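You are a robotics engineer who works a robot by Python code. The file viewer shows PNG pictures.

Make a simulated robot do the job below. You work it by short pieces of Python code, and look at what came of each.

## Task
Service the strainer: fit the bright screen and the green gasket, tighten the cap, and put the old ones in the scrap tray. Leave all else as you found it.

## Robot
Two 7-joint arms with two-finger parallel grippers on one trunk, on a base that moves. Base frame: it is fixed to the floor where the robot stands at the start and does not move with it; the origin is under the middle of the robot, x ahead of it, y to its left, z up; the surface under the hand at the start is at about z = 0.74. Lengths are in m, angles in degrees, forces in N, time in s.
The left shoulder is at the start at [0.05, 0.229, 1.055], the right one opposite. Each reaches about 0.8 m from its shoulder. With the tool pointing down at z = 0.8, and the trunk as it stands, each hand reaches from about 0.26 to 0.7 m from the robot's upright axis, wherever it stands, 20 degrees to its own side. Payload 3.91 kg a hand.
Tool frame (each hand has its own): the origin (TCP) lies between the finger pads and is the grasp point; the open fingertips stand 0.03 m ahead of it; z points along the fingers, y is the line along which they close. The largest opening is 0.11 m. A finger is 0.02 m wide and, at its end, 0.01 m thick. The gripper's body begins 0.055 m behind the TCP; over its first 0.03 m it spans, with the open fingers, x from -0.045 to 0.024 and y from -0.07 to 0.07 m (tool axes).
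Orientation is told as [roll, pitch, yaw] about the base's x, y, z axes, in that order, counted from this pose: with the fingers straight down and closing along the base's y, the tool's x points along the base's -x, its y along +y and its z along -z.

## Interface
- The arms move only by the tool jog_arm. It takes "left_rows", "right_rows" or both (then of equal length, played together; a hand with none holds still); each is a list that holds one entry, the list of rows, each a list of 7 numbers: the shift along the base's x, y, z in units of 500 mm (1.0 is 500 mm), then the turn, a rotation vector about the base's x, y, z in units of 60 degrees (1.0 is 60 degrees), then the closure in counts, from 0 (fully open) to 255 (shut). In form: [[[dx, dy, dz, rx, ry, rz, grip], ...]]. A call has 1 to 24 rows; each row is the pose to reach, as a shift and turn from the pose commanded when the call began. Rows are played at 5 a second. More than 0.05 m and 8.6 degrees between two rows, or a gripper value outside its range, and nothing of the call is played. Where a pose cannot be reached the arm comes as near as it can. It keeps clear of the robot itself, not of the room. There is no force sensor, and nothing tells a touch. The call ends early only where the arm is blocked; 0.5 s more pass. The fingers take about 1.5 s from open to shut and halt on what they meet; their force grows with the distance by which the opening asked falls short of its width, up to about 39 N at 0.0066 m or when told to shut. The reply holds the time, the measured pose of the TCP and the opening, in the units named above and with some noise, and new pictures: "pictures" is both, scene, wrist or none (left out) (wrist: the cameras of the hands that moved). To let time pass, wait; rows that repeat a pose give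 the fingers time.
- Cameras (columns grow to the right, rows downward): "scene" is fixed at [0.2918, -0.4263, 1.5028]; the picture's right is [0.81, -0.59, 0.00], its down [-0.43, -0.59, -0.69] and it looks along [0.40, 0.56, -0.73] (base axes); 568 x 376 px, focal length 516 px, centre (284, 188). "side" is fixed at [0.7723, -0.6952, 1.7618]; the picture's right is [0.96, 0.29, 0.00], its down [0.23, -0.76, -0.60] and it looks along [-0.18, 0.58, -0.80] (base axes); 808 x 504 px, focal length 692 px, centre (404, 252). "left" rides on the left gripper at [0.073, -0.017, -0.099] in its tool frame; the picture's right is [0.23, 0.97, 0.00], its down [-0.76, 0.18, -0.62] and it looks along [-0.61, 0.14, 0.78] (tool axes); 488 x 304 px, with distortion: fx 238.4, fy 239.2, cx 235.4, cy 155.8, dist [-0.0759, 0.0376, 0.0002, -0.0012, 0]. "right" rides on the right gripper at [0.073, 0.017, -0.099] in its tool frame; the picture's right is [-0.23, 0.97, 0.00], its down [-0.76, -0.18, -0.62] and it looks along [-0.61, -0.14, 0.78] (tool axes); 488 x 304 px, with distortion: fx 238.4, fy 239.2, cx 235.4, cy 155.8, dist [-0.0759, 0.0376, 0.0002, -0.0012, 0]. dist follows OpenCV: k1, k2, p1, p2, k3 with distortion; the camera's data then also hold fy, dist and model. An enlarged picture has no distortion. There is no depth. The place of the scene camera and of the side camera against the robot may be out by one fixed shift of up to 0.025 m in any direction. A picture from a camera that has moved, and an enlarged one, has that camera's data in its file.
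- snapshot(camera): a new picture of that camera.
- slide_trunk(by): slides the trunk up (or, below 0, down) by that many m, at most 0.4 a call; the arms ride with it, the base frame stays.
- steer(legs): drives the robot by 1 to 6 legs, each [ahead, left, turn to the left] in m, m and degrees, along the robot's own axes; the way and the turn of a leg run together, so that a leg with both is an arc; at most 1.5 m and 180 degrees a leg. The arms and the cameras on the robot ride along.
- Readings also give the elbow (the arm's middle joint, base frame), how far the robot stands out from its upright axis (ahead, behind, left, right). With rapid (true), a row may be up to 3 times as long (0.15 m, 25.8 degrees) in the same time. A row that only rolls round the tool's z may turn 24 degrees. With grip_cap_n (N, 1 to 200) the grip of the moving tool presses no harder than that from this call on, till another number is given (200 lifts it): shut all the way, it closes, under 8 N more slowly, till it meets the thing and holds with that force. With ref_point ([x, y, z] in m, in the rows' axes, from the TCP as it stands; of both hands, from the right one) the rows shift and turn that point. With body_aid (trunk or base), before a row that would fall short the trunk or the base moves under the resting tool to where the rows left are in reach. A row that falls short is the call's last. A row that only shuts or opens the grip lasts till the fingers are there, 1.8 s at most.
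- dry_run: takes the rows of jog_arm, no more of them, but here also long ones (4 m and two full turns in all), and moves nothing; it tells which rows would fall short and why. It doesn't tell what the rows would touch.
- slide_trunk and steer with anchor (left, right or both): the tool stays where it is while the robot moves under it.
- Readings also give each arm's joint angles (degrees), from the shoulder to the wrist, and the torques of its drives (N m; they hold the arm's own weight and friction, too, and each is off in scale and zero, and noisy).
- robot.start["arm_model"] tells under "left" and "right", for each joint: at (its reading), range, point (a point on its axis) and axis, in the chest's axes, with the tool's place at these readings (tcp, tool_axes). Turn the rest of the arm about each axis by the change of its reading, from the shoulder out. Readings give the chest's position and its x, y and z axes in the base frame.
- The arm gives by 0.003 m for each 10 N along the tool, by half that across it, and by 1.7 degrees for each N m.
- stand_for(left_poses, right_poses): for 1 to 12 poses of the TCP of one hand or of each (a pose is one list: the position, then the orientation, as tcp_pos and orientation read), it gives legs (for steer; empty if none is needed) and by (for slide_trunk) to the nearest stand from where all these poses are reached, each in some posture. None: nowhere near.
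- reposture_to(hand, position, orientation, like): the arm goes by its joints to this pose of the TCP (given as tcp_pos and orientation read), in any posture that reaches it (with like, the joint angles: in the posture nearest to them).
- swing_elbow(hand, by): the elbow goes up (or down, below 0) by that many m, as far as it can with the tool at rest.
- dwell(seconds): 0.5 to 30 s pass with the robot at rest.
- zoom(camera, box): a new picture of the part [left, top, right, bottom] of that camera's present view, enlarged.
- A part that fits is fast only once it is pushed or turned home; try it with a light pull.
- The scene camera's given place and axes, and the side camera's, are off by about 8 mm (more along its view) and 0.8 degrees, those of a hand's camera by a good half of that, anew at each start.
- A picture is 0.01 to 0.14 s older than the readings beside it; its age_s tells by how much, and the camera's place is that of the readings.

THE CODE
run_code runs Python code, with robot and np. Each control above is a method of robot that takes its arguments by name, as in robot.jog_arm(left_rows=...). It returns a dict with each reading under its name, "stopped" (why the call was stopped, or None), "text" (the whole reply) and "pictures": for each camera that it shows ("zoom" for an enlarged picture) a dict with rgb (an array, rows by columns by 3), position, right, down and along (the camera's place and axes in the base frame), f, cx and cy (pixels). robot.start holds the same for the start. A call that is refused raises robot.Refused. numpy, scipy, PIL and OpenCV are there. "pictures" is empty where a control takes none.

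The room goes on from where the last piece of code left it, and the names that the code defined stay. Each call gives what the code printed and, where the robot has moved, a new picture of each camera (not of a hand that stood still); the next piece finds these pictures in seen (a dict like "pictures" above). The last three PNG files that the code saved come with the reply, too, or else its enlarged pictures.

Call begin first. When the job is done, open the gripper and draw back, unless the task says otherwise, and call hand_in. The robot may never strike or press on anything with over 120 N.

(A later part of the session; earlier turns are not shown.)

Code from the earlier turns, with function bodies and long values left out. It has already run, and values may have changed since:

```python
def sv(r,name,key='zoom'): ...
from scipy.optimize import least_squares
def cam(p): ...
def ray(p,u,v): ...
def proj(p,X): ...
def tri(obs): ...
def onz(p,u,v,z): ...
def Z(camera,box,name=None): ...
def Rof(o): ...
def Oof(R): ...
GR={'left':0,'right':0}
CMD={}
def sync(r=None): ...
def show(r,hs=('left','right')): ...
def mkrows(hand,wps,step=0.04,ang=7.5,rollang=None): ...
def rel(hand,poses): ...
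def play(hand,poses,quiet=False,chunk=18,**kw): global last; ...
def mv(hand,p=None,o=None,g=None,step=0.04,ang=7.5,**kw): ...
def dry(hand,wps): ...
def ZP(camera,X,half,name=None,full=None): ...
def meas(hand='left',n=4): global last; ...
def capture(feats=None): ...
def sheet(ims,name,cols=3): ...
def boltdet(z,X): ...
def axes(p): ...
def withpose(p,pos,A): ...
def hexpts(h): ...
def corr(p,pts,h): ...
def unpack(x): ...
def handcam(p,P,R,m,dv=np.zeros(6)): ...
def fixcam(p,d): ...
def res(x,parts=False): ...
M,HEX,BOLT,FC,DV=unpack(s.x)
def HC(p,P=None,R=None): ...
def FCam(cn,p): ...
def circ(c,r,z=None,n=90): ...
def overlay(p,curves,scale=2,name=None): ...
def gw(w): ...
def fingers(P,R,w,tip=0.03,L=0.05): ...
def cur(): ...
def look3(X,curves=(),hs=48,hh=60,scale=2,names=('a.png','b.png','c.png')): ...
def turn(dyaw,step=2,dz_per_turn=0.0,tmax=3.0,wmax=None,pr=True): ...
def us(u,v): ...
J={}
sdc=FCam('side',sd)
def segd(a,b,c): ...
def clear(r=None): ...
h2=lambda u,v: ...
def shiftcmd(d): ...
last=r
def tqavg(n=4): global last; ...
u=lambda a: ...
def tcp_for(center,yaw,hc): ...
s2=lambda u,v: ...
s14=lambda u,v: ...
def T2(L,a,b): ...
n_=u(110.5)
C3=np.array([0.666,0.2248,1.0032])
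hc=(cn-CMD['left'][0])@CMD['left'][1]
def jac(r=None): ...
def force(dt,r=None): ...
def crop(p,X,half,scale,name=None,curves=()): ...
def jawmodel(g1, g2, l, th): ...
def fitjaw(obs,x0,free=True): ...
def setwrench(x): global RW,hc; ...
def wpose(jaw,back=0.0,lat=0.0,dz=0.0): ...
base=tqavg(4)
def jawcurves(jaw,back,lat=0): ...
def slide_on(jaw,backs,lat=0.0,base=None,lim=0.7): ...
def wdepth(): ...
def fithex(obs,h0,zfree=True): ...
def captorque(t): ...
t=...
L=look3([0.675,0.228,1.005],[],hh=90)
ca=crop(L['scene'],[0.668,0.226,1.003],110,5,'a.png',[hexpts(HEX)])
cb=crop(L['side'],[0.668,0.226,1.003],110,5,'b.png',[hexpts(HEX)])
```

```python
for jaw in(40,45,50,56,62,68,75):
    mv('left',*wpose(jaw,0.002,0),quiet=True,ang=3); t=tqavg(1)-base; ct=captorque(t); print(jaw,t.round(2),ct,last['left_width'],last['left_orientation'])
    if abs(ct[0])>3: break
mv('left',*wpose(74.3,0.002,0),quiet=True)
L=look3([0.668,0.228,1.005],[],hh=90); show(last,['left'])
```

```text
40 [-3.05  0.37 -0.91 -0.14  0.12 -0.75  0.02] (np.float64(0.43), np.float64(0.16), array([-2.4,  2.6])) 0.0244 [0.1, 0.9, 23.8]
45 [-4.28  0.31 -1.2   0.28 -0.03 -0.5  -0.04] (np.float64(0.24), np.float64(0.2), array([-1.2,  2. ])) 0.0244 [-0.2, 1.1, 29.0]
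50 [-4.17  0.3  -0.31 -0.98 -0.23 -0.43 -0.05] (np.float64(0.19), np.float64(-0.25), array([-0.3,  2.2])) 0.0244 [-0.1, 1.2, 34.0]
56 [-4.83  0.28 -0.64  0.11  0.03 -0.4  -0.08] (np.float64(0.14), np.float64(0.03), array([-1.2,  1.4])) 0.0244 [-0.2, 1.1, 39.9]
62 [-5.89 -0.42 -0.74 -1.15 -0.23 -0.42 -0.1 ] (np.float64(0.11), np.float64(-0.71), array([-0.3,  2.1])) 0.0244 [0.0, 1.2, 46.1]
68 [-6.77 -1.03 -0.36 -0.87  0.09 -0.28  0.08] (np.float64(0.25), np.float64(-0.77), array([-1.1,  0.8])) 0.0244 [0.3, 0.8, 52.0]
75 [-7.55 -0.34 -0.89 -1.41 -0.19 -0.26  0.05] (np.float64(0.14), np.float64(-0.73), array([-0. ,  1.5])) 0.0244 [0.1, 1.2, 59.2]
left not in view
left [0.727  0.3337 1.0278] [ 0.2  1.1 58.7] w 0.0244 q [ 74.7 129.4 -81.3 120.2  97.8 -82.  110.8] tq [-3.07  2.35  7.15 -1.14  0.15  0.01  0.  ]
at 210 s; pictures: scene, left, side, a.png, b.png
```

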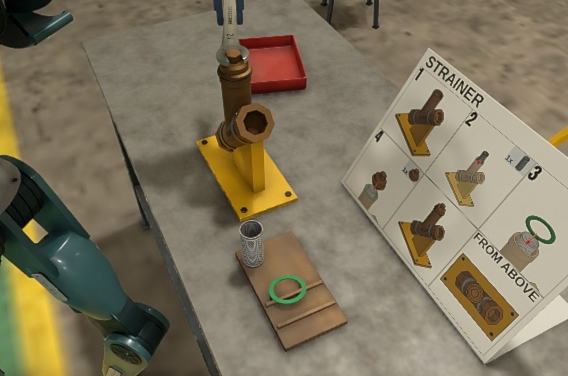

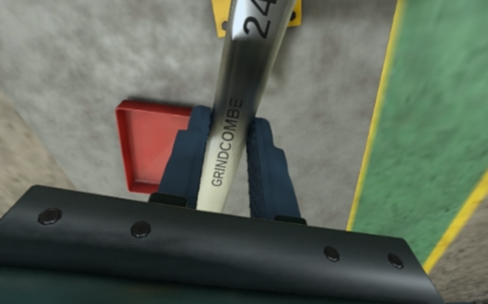

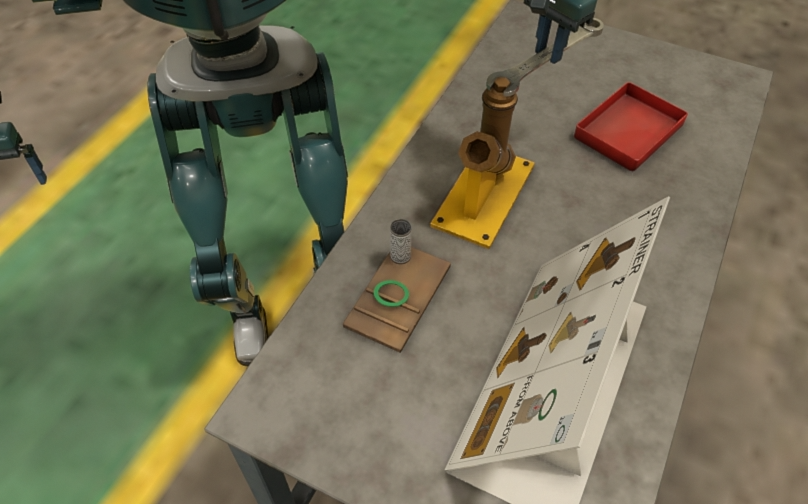

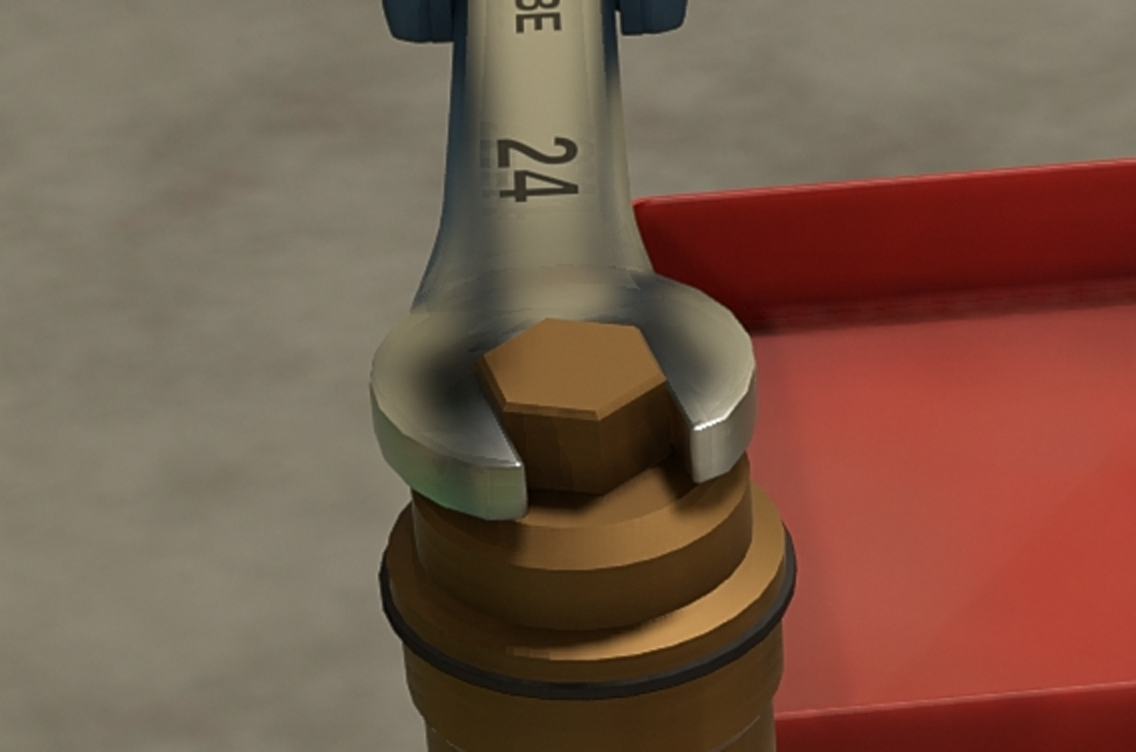

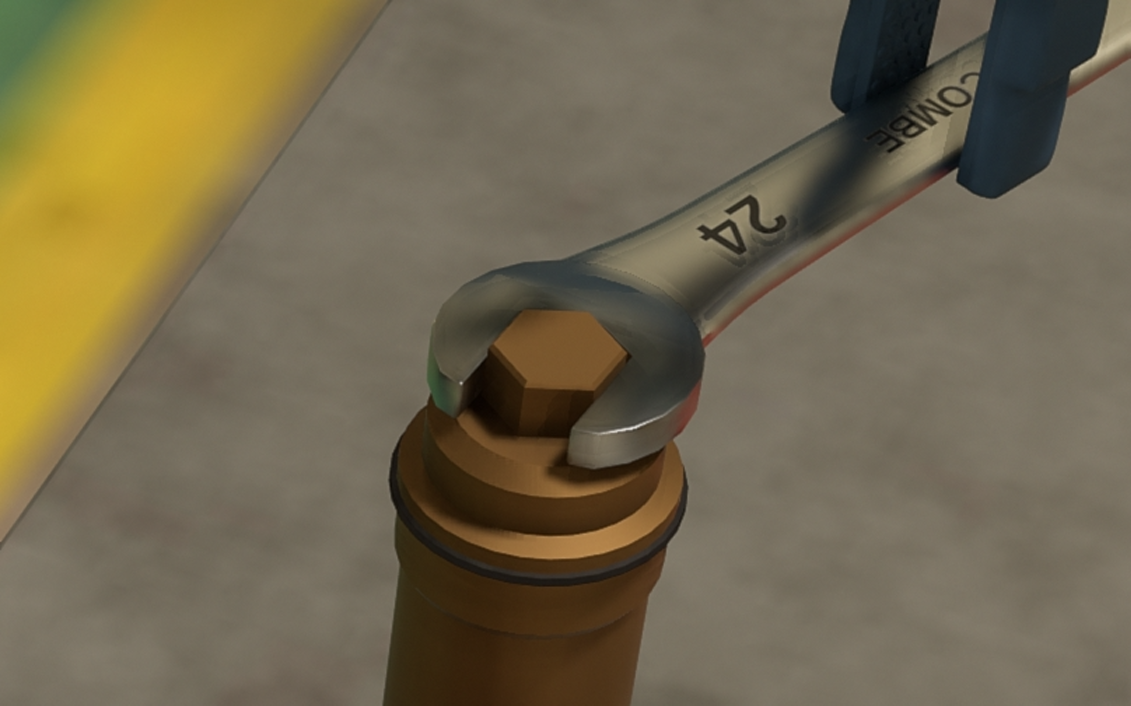

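```python
mv('left',*wpose(74.3,0.025,0),step=0.004,quiet=True); mv('left',*wpose(74.3,0.05,0),step=0.008)
p,R=CMD['left']; mv('left',p+[0.01,0,0.03],R,quiet=True)
mv('left',[0.87,0.25,1.06],[0,0,-6.5],step=0.025,ang=6); clear()
mv('left',[0.885,0.19,0.95],step=0.025,quiet=True); mv('left',[0.890,0.1525,0.84],step=0.025,quiet=True); mv('left',[0.890,0.1522,0.785],step=0.015); clear()
base=tqavg(2)
for z in(0.776,0.773,0.7715,0.7708):
    mv('left',[0.890,0.1522,z],quiet=True); print(z,(tqavg(1)-base).round(2))
L=look3([0.85,0.158,0.75],[np.array(list(J.values()))],hs=70,hh=90)
```

```text
left [0.7405 0.3781 1.0279] [ 0.   1.1 58.7] w 0.0244 q [ 75.1 133.8 -82.5 114.9  99.  -82.4 101. ] tq [-4.06  2.73  6.7  -0.76  0.07  0.12  0.05]
left [0.8705 0.2497 1.0594] [-0.1  0.1 -6.5] w 0.0244 q [ 68.7  98.7 -63.4  83.8  92.8 -95.9  40.6] tq [5.96 4.62 7.13 0.25 0.12 0.04 0.02]
shoulder [0.3946 0.2846 1.2001] elbow [0.6553 0.452  1.2203] d upper 0.29 d fore 0.284
left [0.8917 0.1514 0.7844] [-0.1  0.1 -6.4] w 0.0244 q [ 49.7  67.3 -77.   53.4  93.1 -61.5  38.2] tq [13.09  8.31  5.12  0.28  0.09 -0.01  0.04]
shoulder [0.3949 0.2853 1.2028] elbow [0.6916 0.3234 1.1183] d upper 0.156 d fore 0.123
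0.776 [-0.89 -0.42 -0.25  0.2  -0.02 -0.02 -0.03]
0.773 [-0.56 -0.13 -0.05 -0.18  0.   -0.01 -0.01]
0.7715 [-0.33 -0.52 -0.39  0.03  0.02  0.06 -0.01]
0.7708 [-2.1  -0.93 -0.96 -0.17  0.   -0.16 -0.03]
at 225 s; pictures: scene, left, side, a.png, b.png, c.png
```

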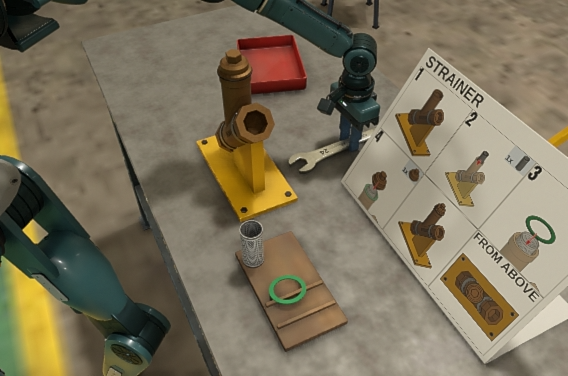

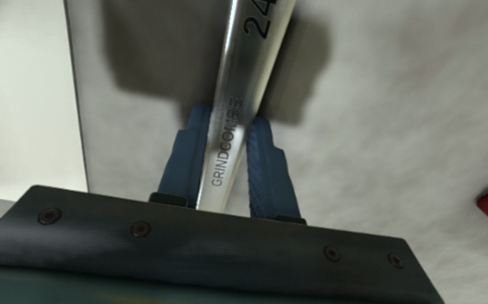

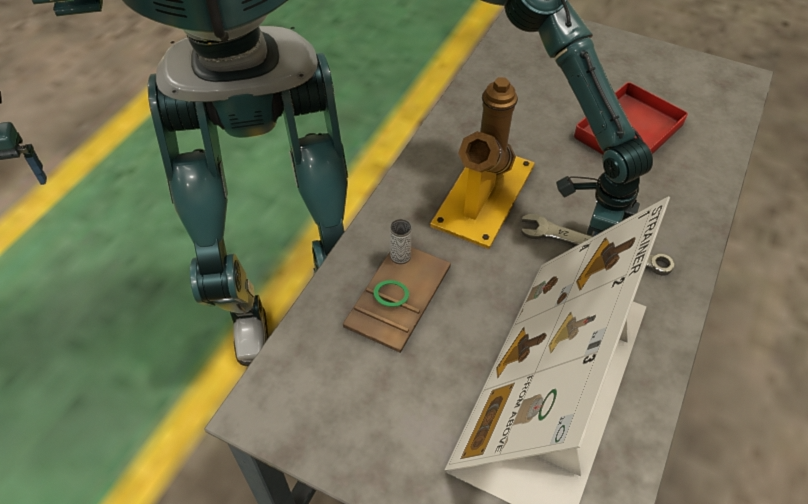

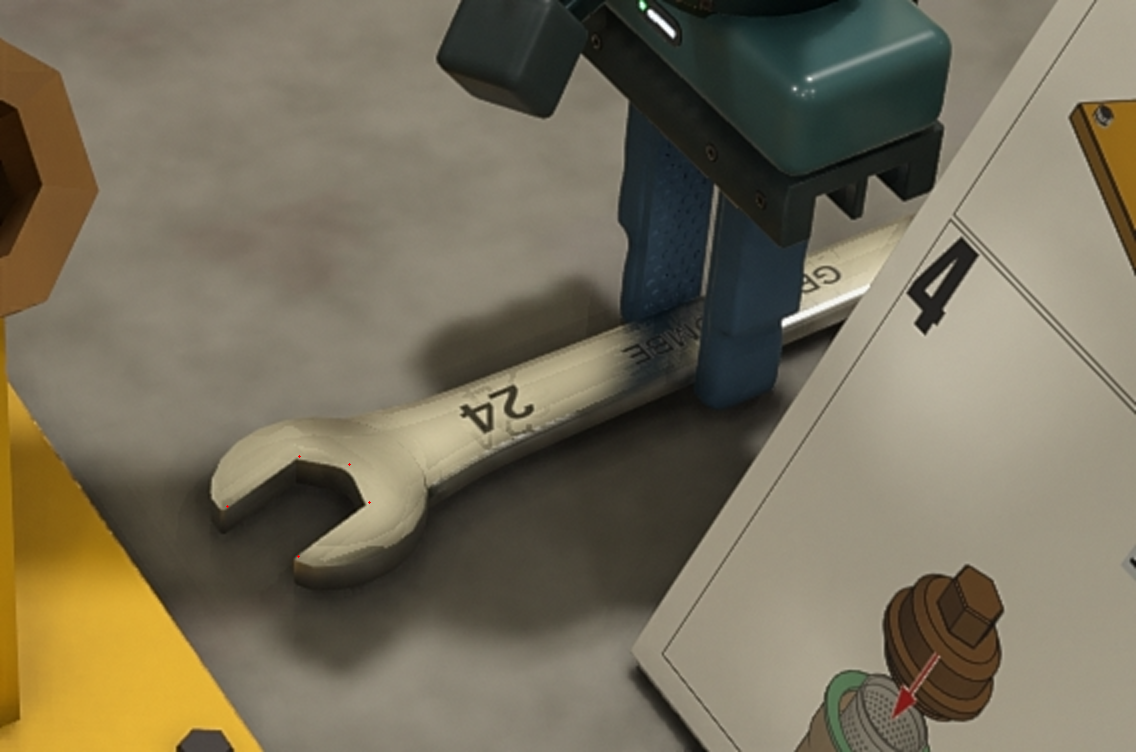

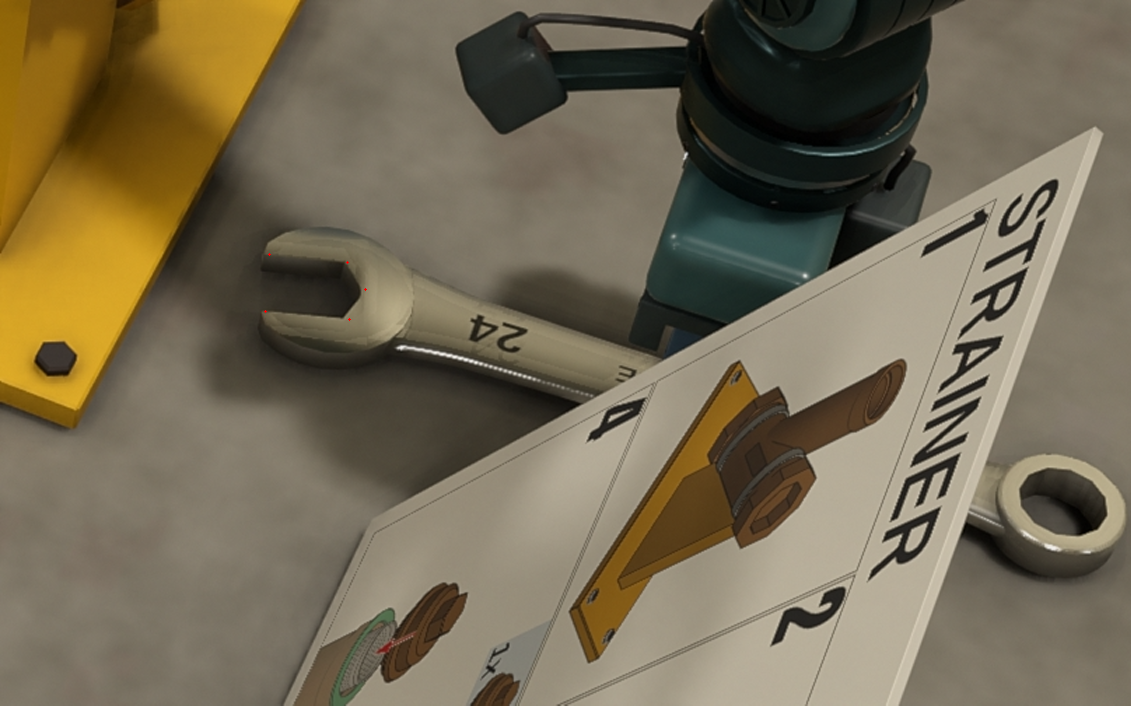

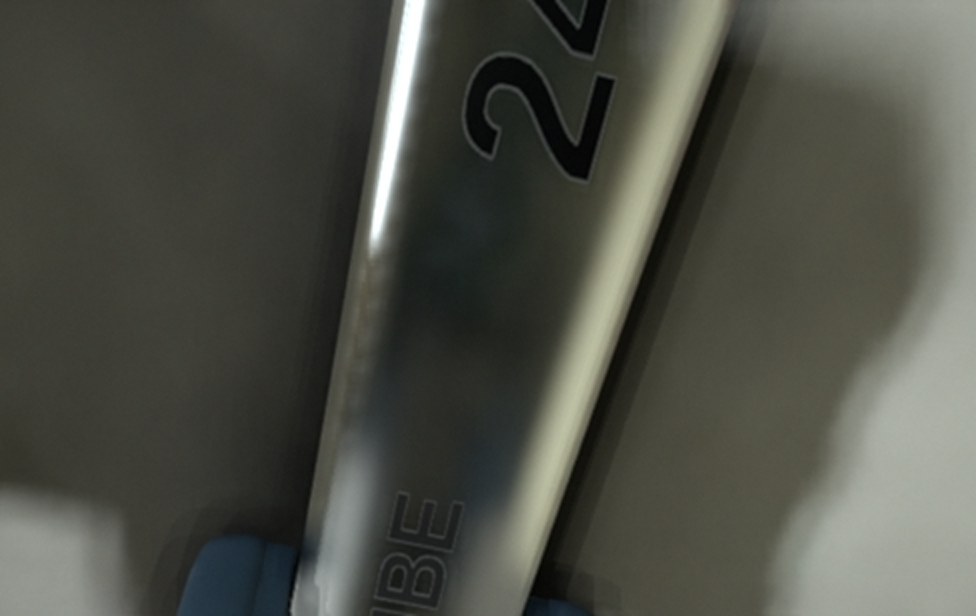

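```python
mv('left',g=gw(0.045),quiet=True); mv('left',[0.890,0.155,0.84],step=0.02,quiet=True); mv('left',[0.88,0.20,0.98],quiet=True); mv('left',[0.80,0.23,1.10],quiet=True)
keep=CMD['left']
r=robot.slide_trunk(by=0.06,anchor='left'); last=r; show(r,['left']); print(keep[0], r['trunk travel left (down, up)'])
dry('left',[([0.666,0.2248,1.13],None),([0.666,0.2248,1.014],None),(None,[0,0,-120]),(None,[0,0,-220])]);
mv('left',[0.666,0.2248,1.08],[0,0,-40],g=gw(0.065)); clear()
P,R,w=cur(); L=look3([0.666,0.2248,1.02],fingers(P,R,w),hh=90)
```

```text
left [0.8006 0.2288 1.0999] [ 0.4  0.  -6.4] w 0.0446 q [ 73.  104.3 -71.9 103.1  94.2 -90.8  54.2] tq [ 4.65  3.59  6.86  0.    0.13 -0.12 -0.02]
[0.8  0.23 1.1 ] [-0.482, 0.021]
left hand would fall short: row 4 (row 4: joint 2, 7 at its end (1 is at the shoulder); short by 0.002 m and 14.0 degrees; another posture of the arm reaches the last pose; with body_aid the robot looks for a place from which the rows are in reach)
left [0.6666 0.2235 1.0812] [ -0.1  -0.2 -40. ] w 0.0655 q [ 71.4 114.4 -74.5 133.3  94.6 -83.6  40.9] tq [ 1.03  2.58  5.34 -0.31  0.21 -0.09 -0.02]
shoulder [0.394  0.2838 1.2627] elbow [0.5992 0.5126 1.3029] d upper 0.369 d fore 0.271
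at 233 s; pictures: scene, right, left, side, a.png, b.png, c.png
```

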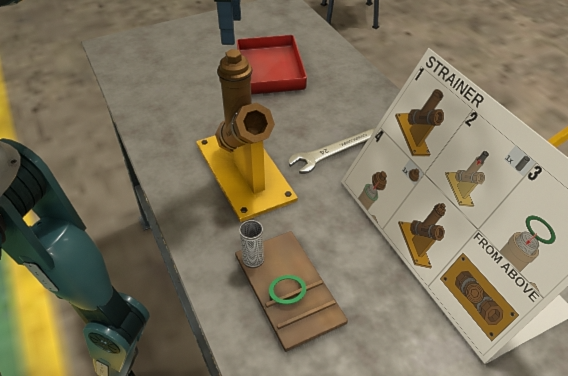

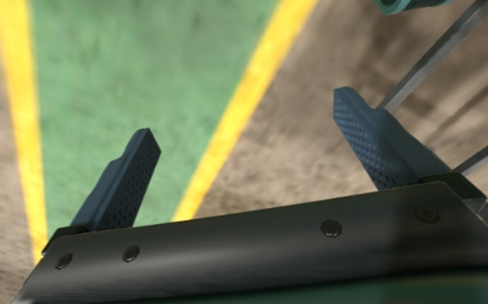

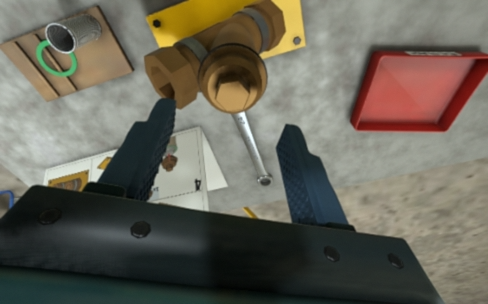

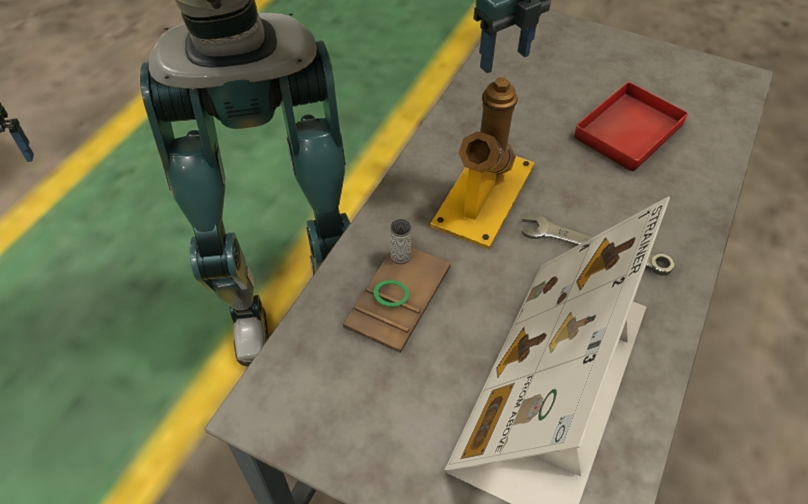

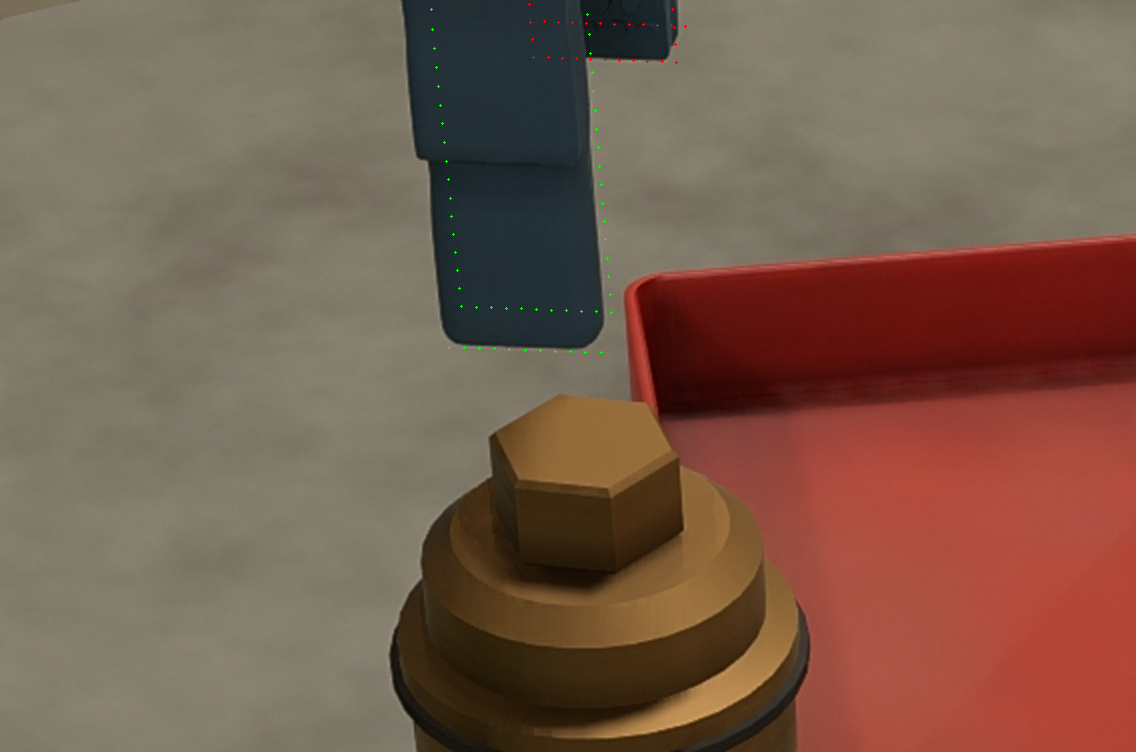

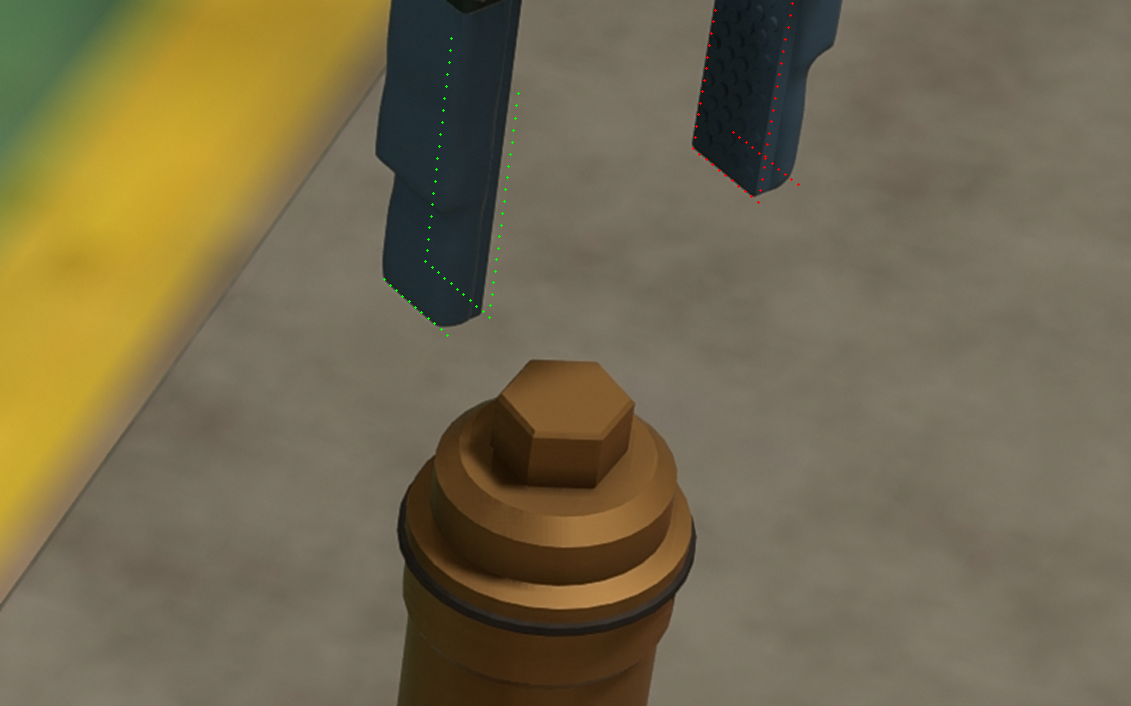

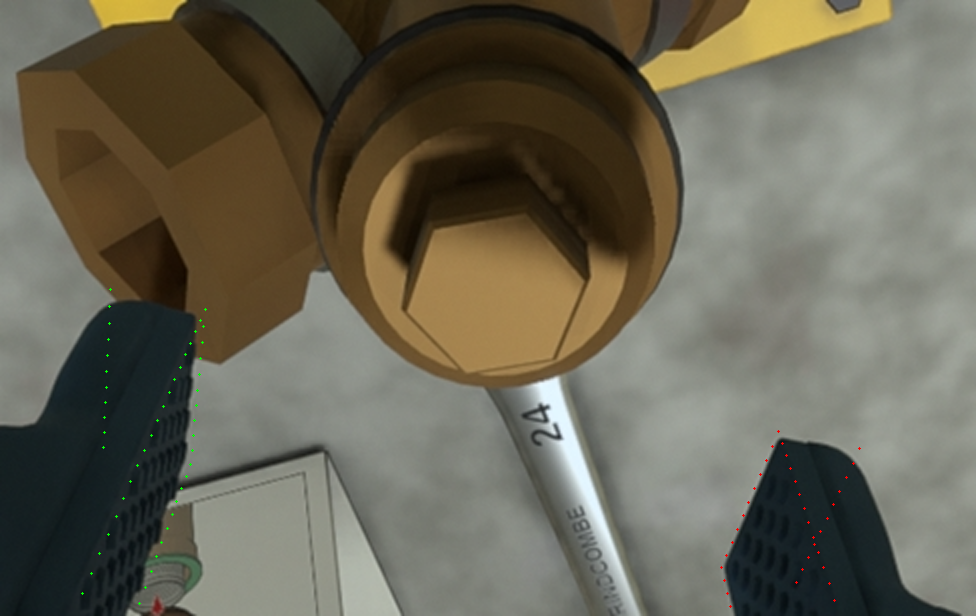

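```python
H1=fithex([(L['scene'],[s2(*p) for p in[(562,394),(644,402),(673,448),(606,489),(519,480),(496,432)]]),(L['side'],[s14(*p) for p in[(533,361),(596,363),(630,402),(599,432),(536,431),(501,392)]])],np.array([0.666,0.2248,1.0105,np.radians(14),0.0128]))
YAW=-40.0
def spin(to,dz=0.0,ang=15,p=None,quiet=True):
    global YAW
    p0,R=CMD['left']; n=max(1,int(np.ceil(abs(to-YAW)/ang))); p1=(p0+[0,0,dz]) if p is None else np.array(p)
    poses=[(p0+(p1-p0)*i/n,Rof([0,0,YAW+(to-YAW)*i/n]),GR['left']) for i in range(1,n+1)]
    r=play('left',poses,quiet=quiet,chunk=max(1,int(150/ang))); YAW=to; return r
a0=np.degrees(H1[3])-240
spin(a0,p=[0.666,0.2248,1.06],ang=8,quiet=False); mv('left',g=gw(0.036),quiet=True); mv('left',[0.666,0.2248,1.0285],step=0.012); base=tqavg(3)
mv('left',g=255); t=tqavg(3)-base; print(t.round(2),force(t).round(1))
L=look3([0.666,0.2248,1.0],[],hh=70)
```

```text
[0.666  0.2247 1.0106] 13.265597085015907 rms 0.8806638790226541
left [0.6671 0.2232 1.0605] [  0.   -0.1 133.3] w 0.0655 q [  71.3  113.7  -77.7  133.1   92.1  -81.5 -145.5] tq [ 1.48  3.34  5.31  0.53  0.13 -0.06  0.04]
left [0.6664 0.2242 1.0294] [  0.   -0.2 133.3] w 0.0353 q [  68.5  112.4  -82.6  132.7   87.5  -75.4 -144.5] tq [ 1.57  3.5   5.4   0.63 -0.03  0.01 -0.02]
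left [0.6671 0.2254 1.0293] [ -0.1  -0.1 133.4] w 0.0234 q [  68.5  112.5  -82.6  132.6   87.4  -75.4 -144.4] tq [ 1.47  2.91  5.    1.89  0.38  0.45 -0.05]
[-0.02 -1.31 -0.04  1.17  0.35  0.41 -0.05] [-2.8 -3.1 -1.2  0.1 -0.2 -0.1]
at 244 s; pictures: scene, left, side, a.png, b.png, c.png
```

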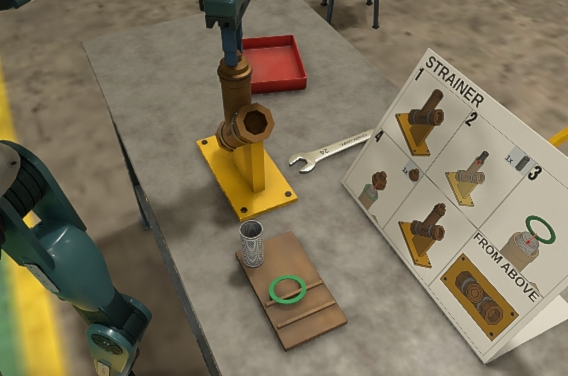

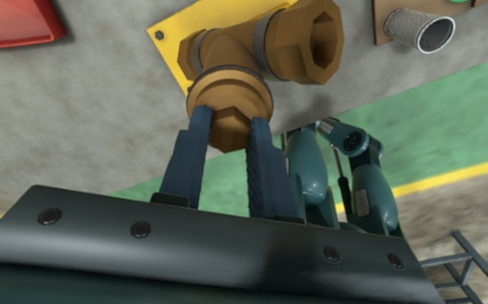

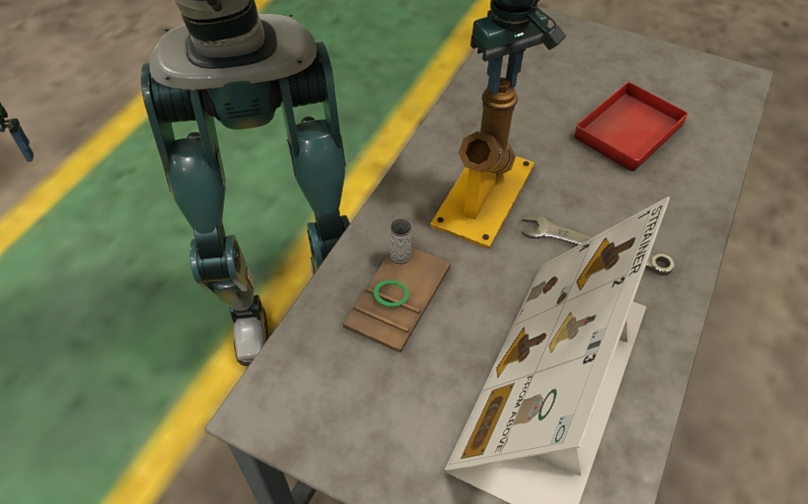

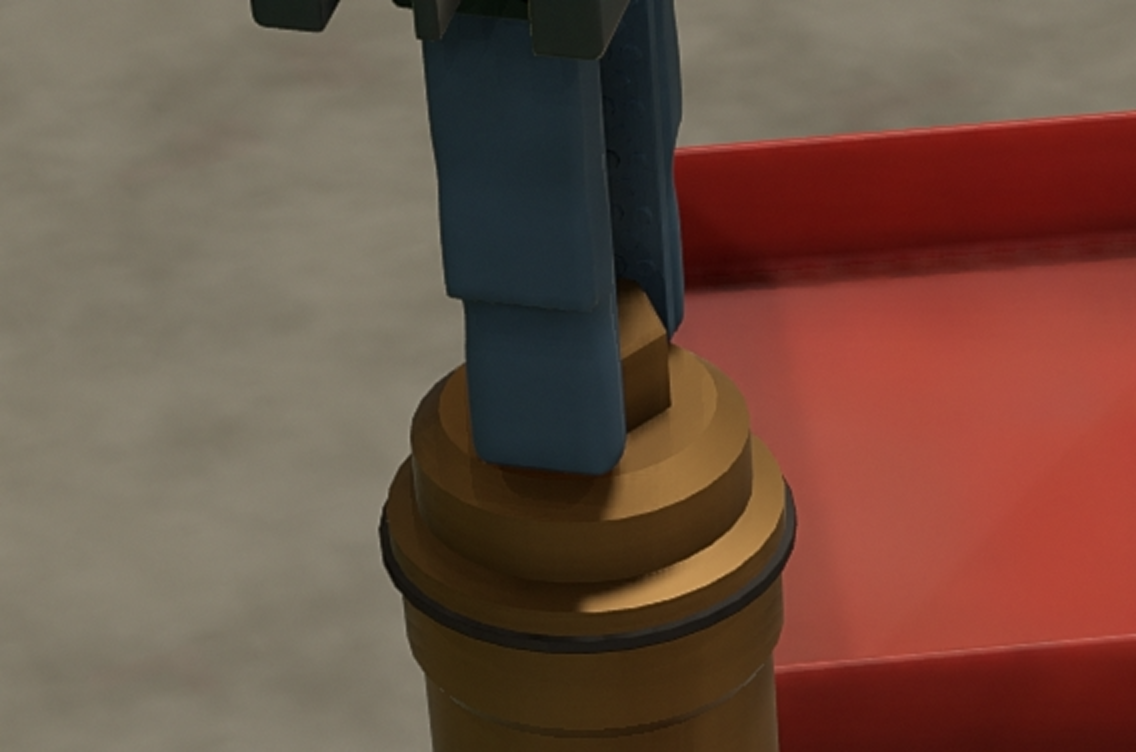

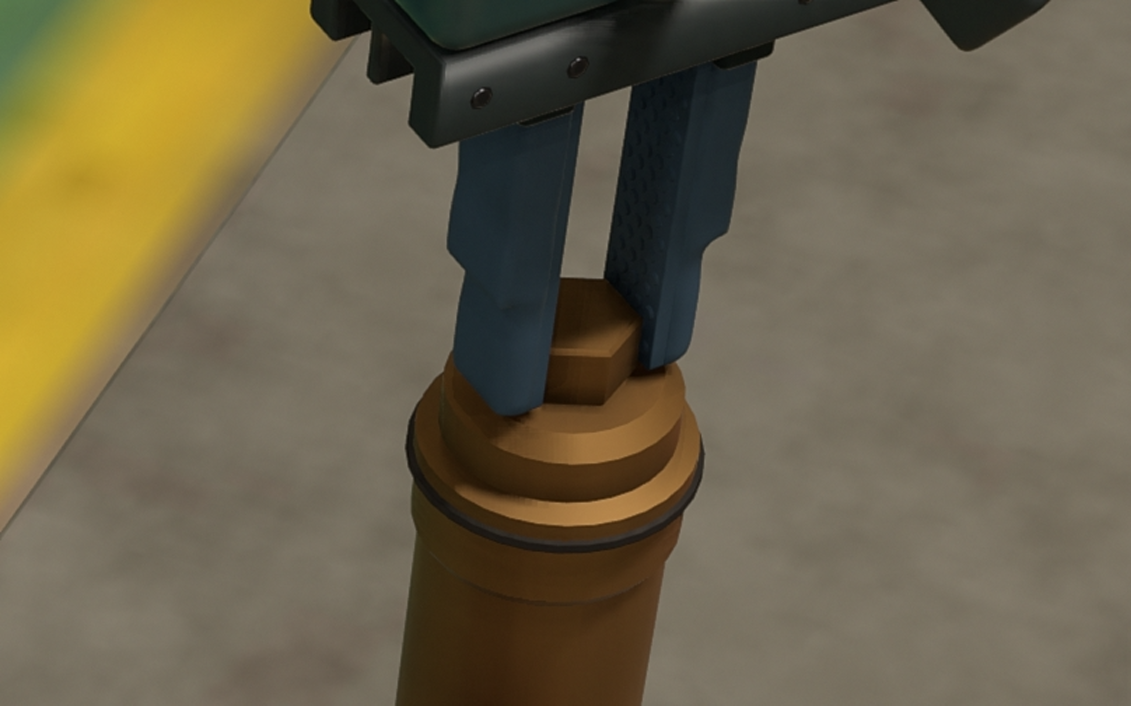

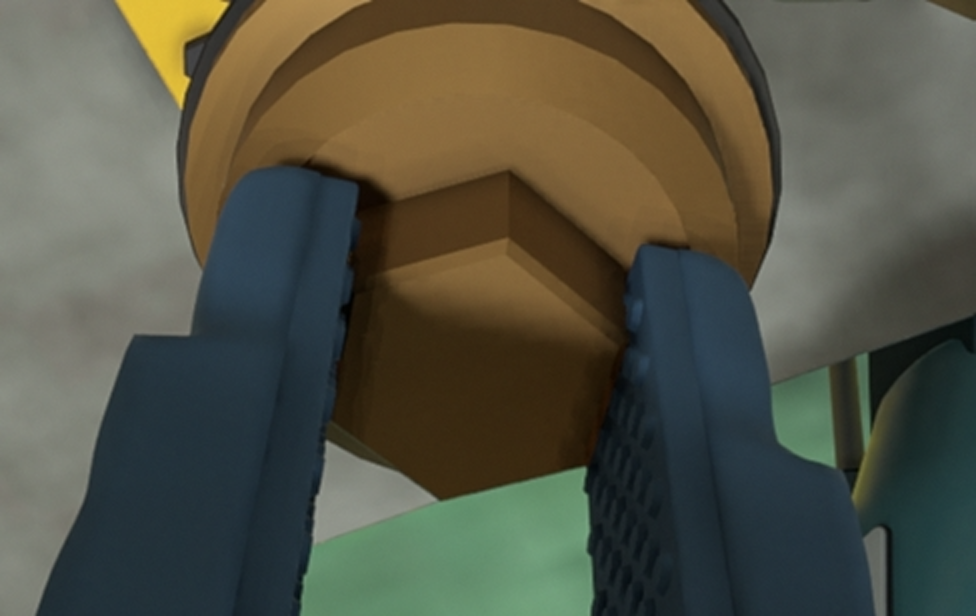

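```python
CAPA=73.3   # cap angle, counted on from 20.5 when tight
p=np.array([0.6665,0.2255,1.0285]); mv('left',p,quiet=True); t=tqavg(2)-base; print(t.round(2),force(t).round(1))
def unscrew(n,d=30,pitch=0.0022):
    global CAPA
    for i in range(n):
        spin(YAW+d,dz=pitch*d/360,ang=7.5); CAPA+=d; t=tqavg(1)-base
        print(round(CAPA),round(YAW),round(CMD['left'][0][2],4),t.round(2),force(t).round(1)[:3],last['left_width'],last['left_tcp_pos'])
        if abs(t[6])>0.55 or abs(force(t)[2])>14: print('check'); break
unscrew(9)
L=look3([0.666,0.2248,0.99],[],hh=70)
```

```text
[-0.03 -0.58 -0.22  0.07 -0.01  0.06 -0.05] [ 0.2 -1.6 -1.4  0.2  0.  -0. ]
103 -197 1.0287 [-0.05 -1.02 -0.21  1.19  0.23  0.47 -0.01] [-3.3 -2.  -1.9] 0.0231 [0.6673, 0.2257, 1.0295]
133 -167 1.0289 [ 0.13 -1.01 -0.03 -0.14 -0.    0.14  0.05] [ 1.1 -3.6 -1.4] 0.0231 [0.6673, 0.2249, 1.0296]
163 -137 1.0291 [-0.03 -1.35  0.25  0.46  0.18  0.44  0.05] [-0.6 -4.3 -1.3] 0.0231 [0.6672, 0.2252, 1.0298]
193 -107 1.0292 [ 0.17 -1.61  0.14  0.45  0.08  0.7   0.1 ] [-0.6 -5.1 -2.7] 0.0231 [0.6659, 0.2249, 1.0296]
223 -77 1.0294 [ 0.29 -1.47  0.38  0.54  0.04  0.76  0.07] [-0.9 -4.7 -2. ] 0.0231 [0.6655, 0.2249, 1.0297]
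253 -47 1.0296 [ 0.57 -1.2   0.39 -0.46 -0.26  0.43  0.08] [ 2.2 -4.9 -1.6] 0.0231 [0.6656, 0.2259, 1.029]
283 -17 1.0298 [ 0.25 -1.2   0.86 -0.72 -0.31  0.53  0.02] [ 3.3 -5.2 -1.2] 0.0231 [0.6654, 0.2256, 1.0292]
313 13 1.03 [ 0.04 -0.74  0.29 -1.46 -0.41  0.17  0.09] [ 5.1 -4.1 -2.1] 0.0231 [0.665, 0.2243, 1.0302]
343 43 1.0302 [ 0.52 -0.58  0.39 -1.64 -0.22  0.22 -0.03] [ 6.1 -3.4 -0.8] 0.0231 [0.6651, 0.224, 1.0304]
at 260 s; pictures: scene, left, side, a.png, b.png, c.png
```

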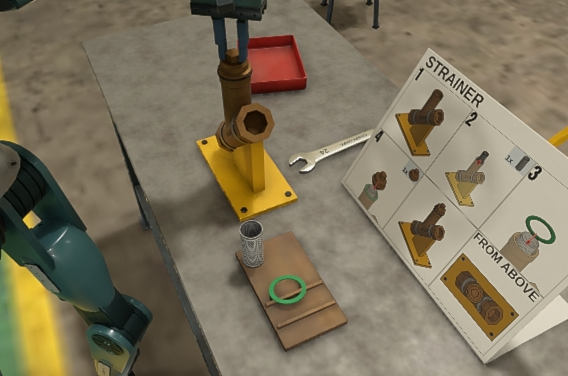

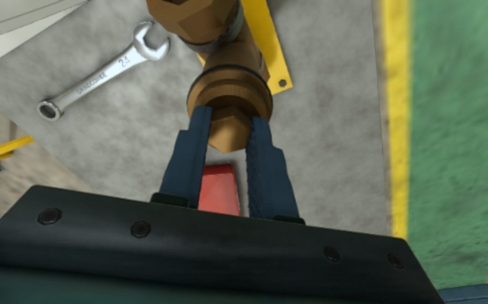

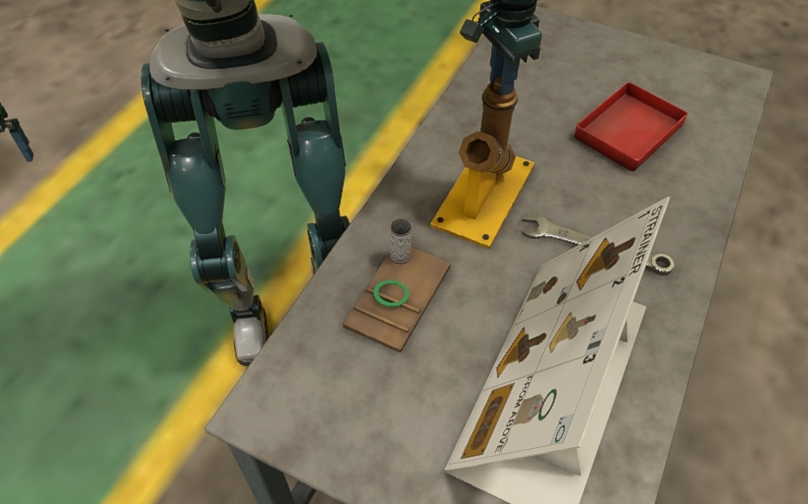

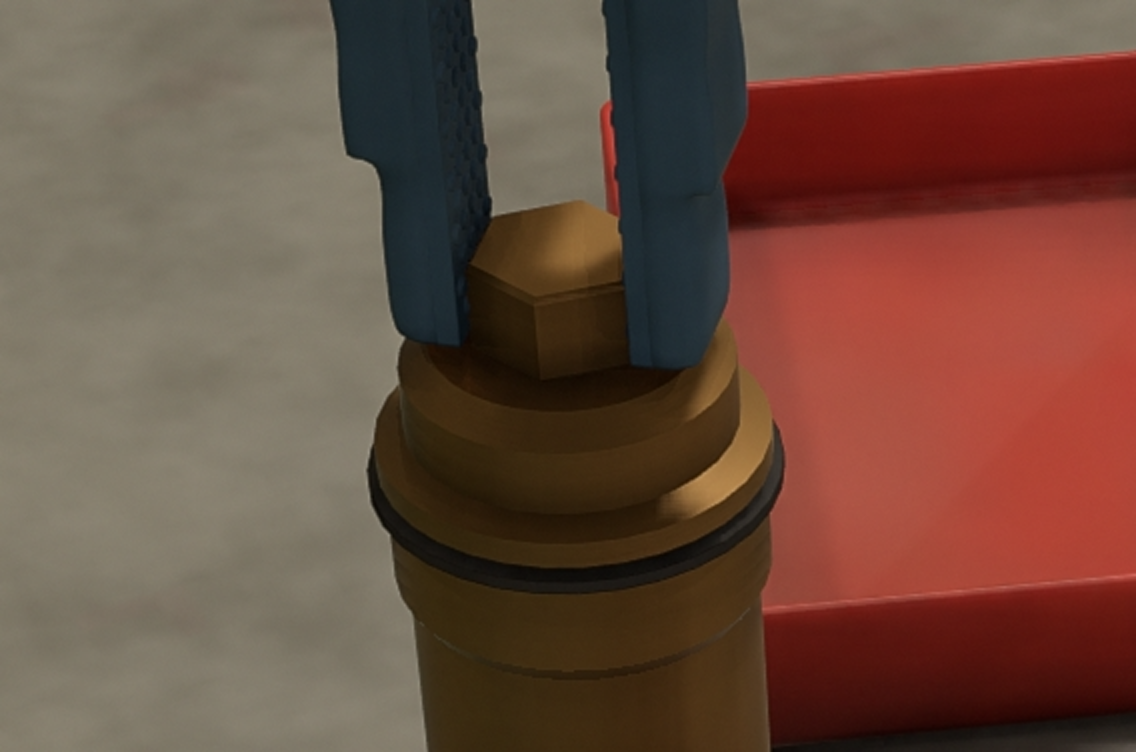

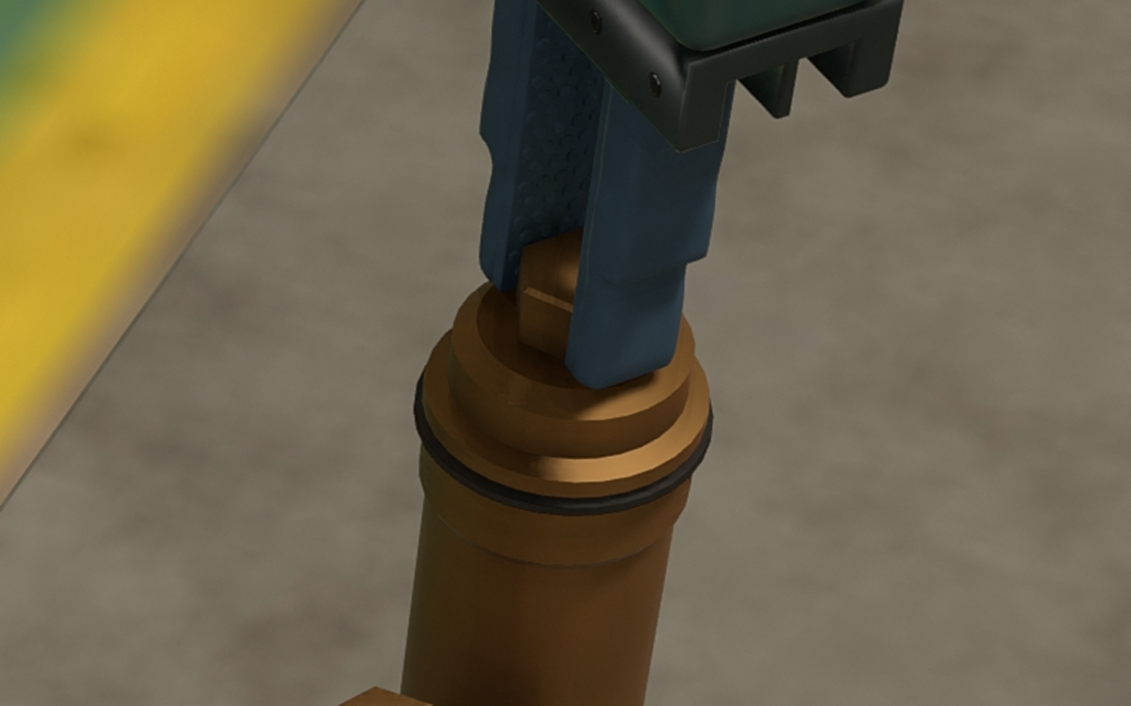

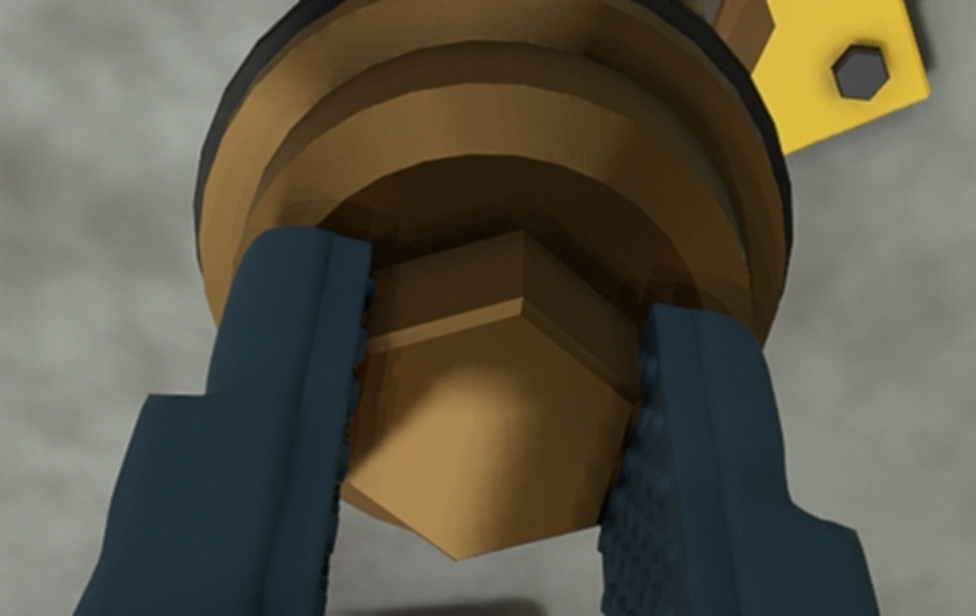

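```python
def pulltest(d=0.002):
    p,R=CMD['left']; t0=tqavg(2); mv('left',p+[0,0,d],quiet=True); t=tqavg(2)-t0; f=force(t); print('pull',t.round(2),f.round(1)[:3],last['left_tcp_pos']); 
    if f[2]>3: mv('left',p,quiet=True)
    return f[2]
unscrew(1); fz=pulltest()
```

```text
373 73 1.0303 [ 0.83 -0.55  0.91 -1.38 -0.41  0.26  0.03] [ 5.1 -3.7  0.6] 0.0231 [0.6655, 0.2238, 1.0306]
pull [ 0.58  0.64  0.38  0.52  0.06 -0.53  0.01] [-2.   1.8  4.4] [0.6654, 0.2238, 1.0306]
at 265 s; pictures: scene, left, side
```

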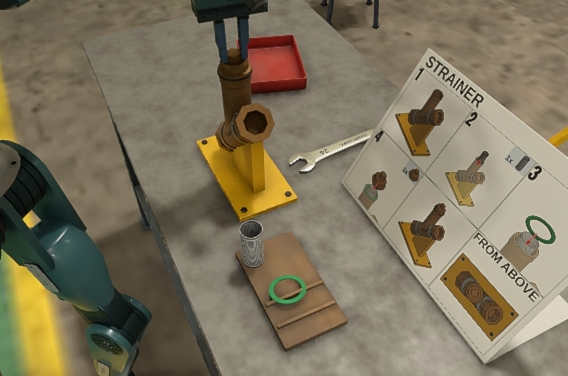

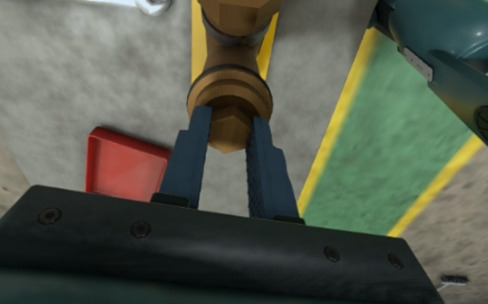

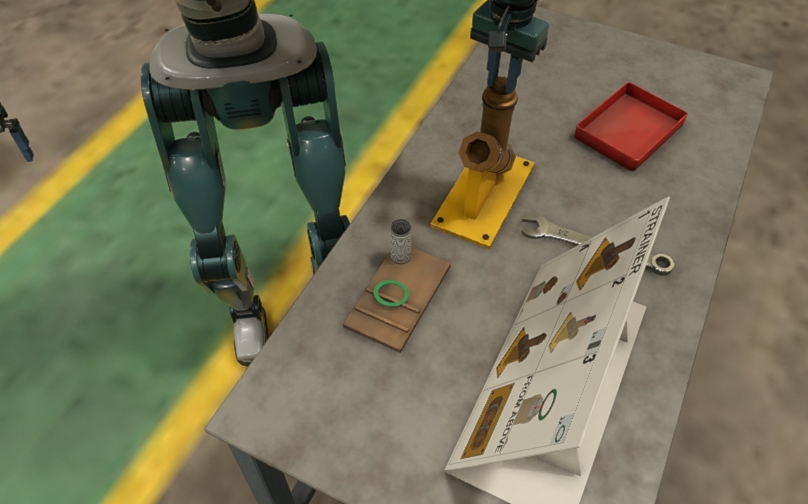

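```python
z=CMD['left'][0][2]
mv('left',g=gw(0.038),quiet=True); spin(YAW-300,p=[0.6662,0.2261,z],ang=20); base=tqavg(3)
mv('left',g=255); t=tqavg(2)-base; print(t.round(2),force(t).round(1))
for i in range(8):
    unscrew(1,30,0.002); fz=pulltest()
    if fz<=3: print('free?'); break
L=look3([0.666,0.2248,0.99],[],hh=70)
```

```text
left [0.6661 0.225  1.0328] [  0.    0.2 133.5] w 0.0233 q [  69.1  113.1  -82.5  132.9   87.9  -75.9 -144.8] tq [1.4  3.64 5.83 0.96 0.02 0.05 0.05]
[ 0.13  0.23  0.5  -0.16  0.05 -0.1  -0.08] [ 0.8  0.4  2.3  0.   0.2 -0.1]
403 -197 1.0305 [ 0.67  0.71  0.51 -0.41 -0.17  0.38  0.05] [0.8 1.8 1.1] 0.0233 [0.6661, 0.2249, 1.033]
pull [ 0.83  0.73  0.86 -0.02  0.12 -0.44 -0.1 ] [0.2 1.4 5.9] [0.6661, 0.2249, 1.033]
433 -167 1.0307 [-0.09  0.65  0.25  0.07 -0.02 -0.13  0.04] [-0.8  1.9  1.6] 0.0233 [0.6661, 0.2248, 1.0331]
pull [ 0.77  0.    0.88 -0.33 -0.06  0.06 -0.01] [ 1.4 -1.1  3. ] [0.6661, 0.2248, 1.0331]
free?
at 282 s; pictures: scene, left, side, a.png, b.png, c.png
```

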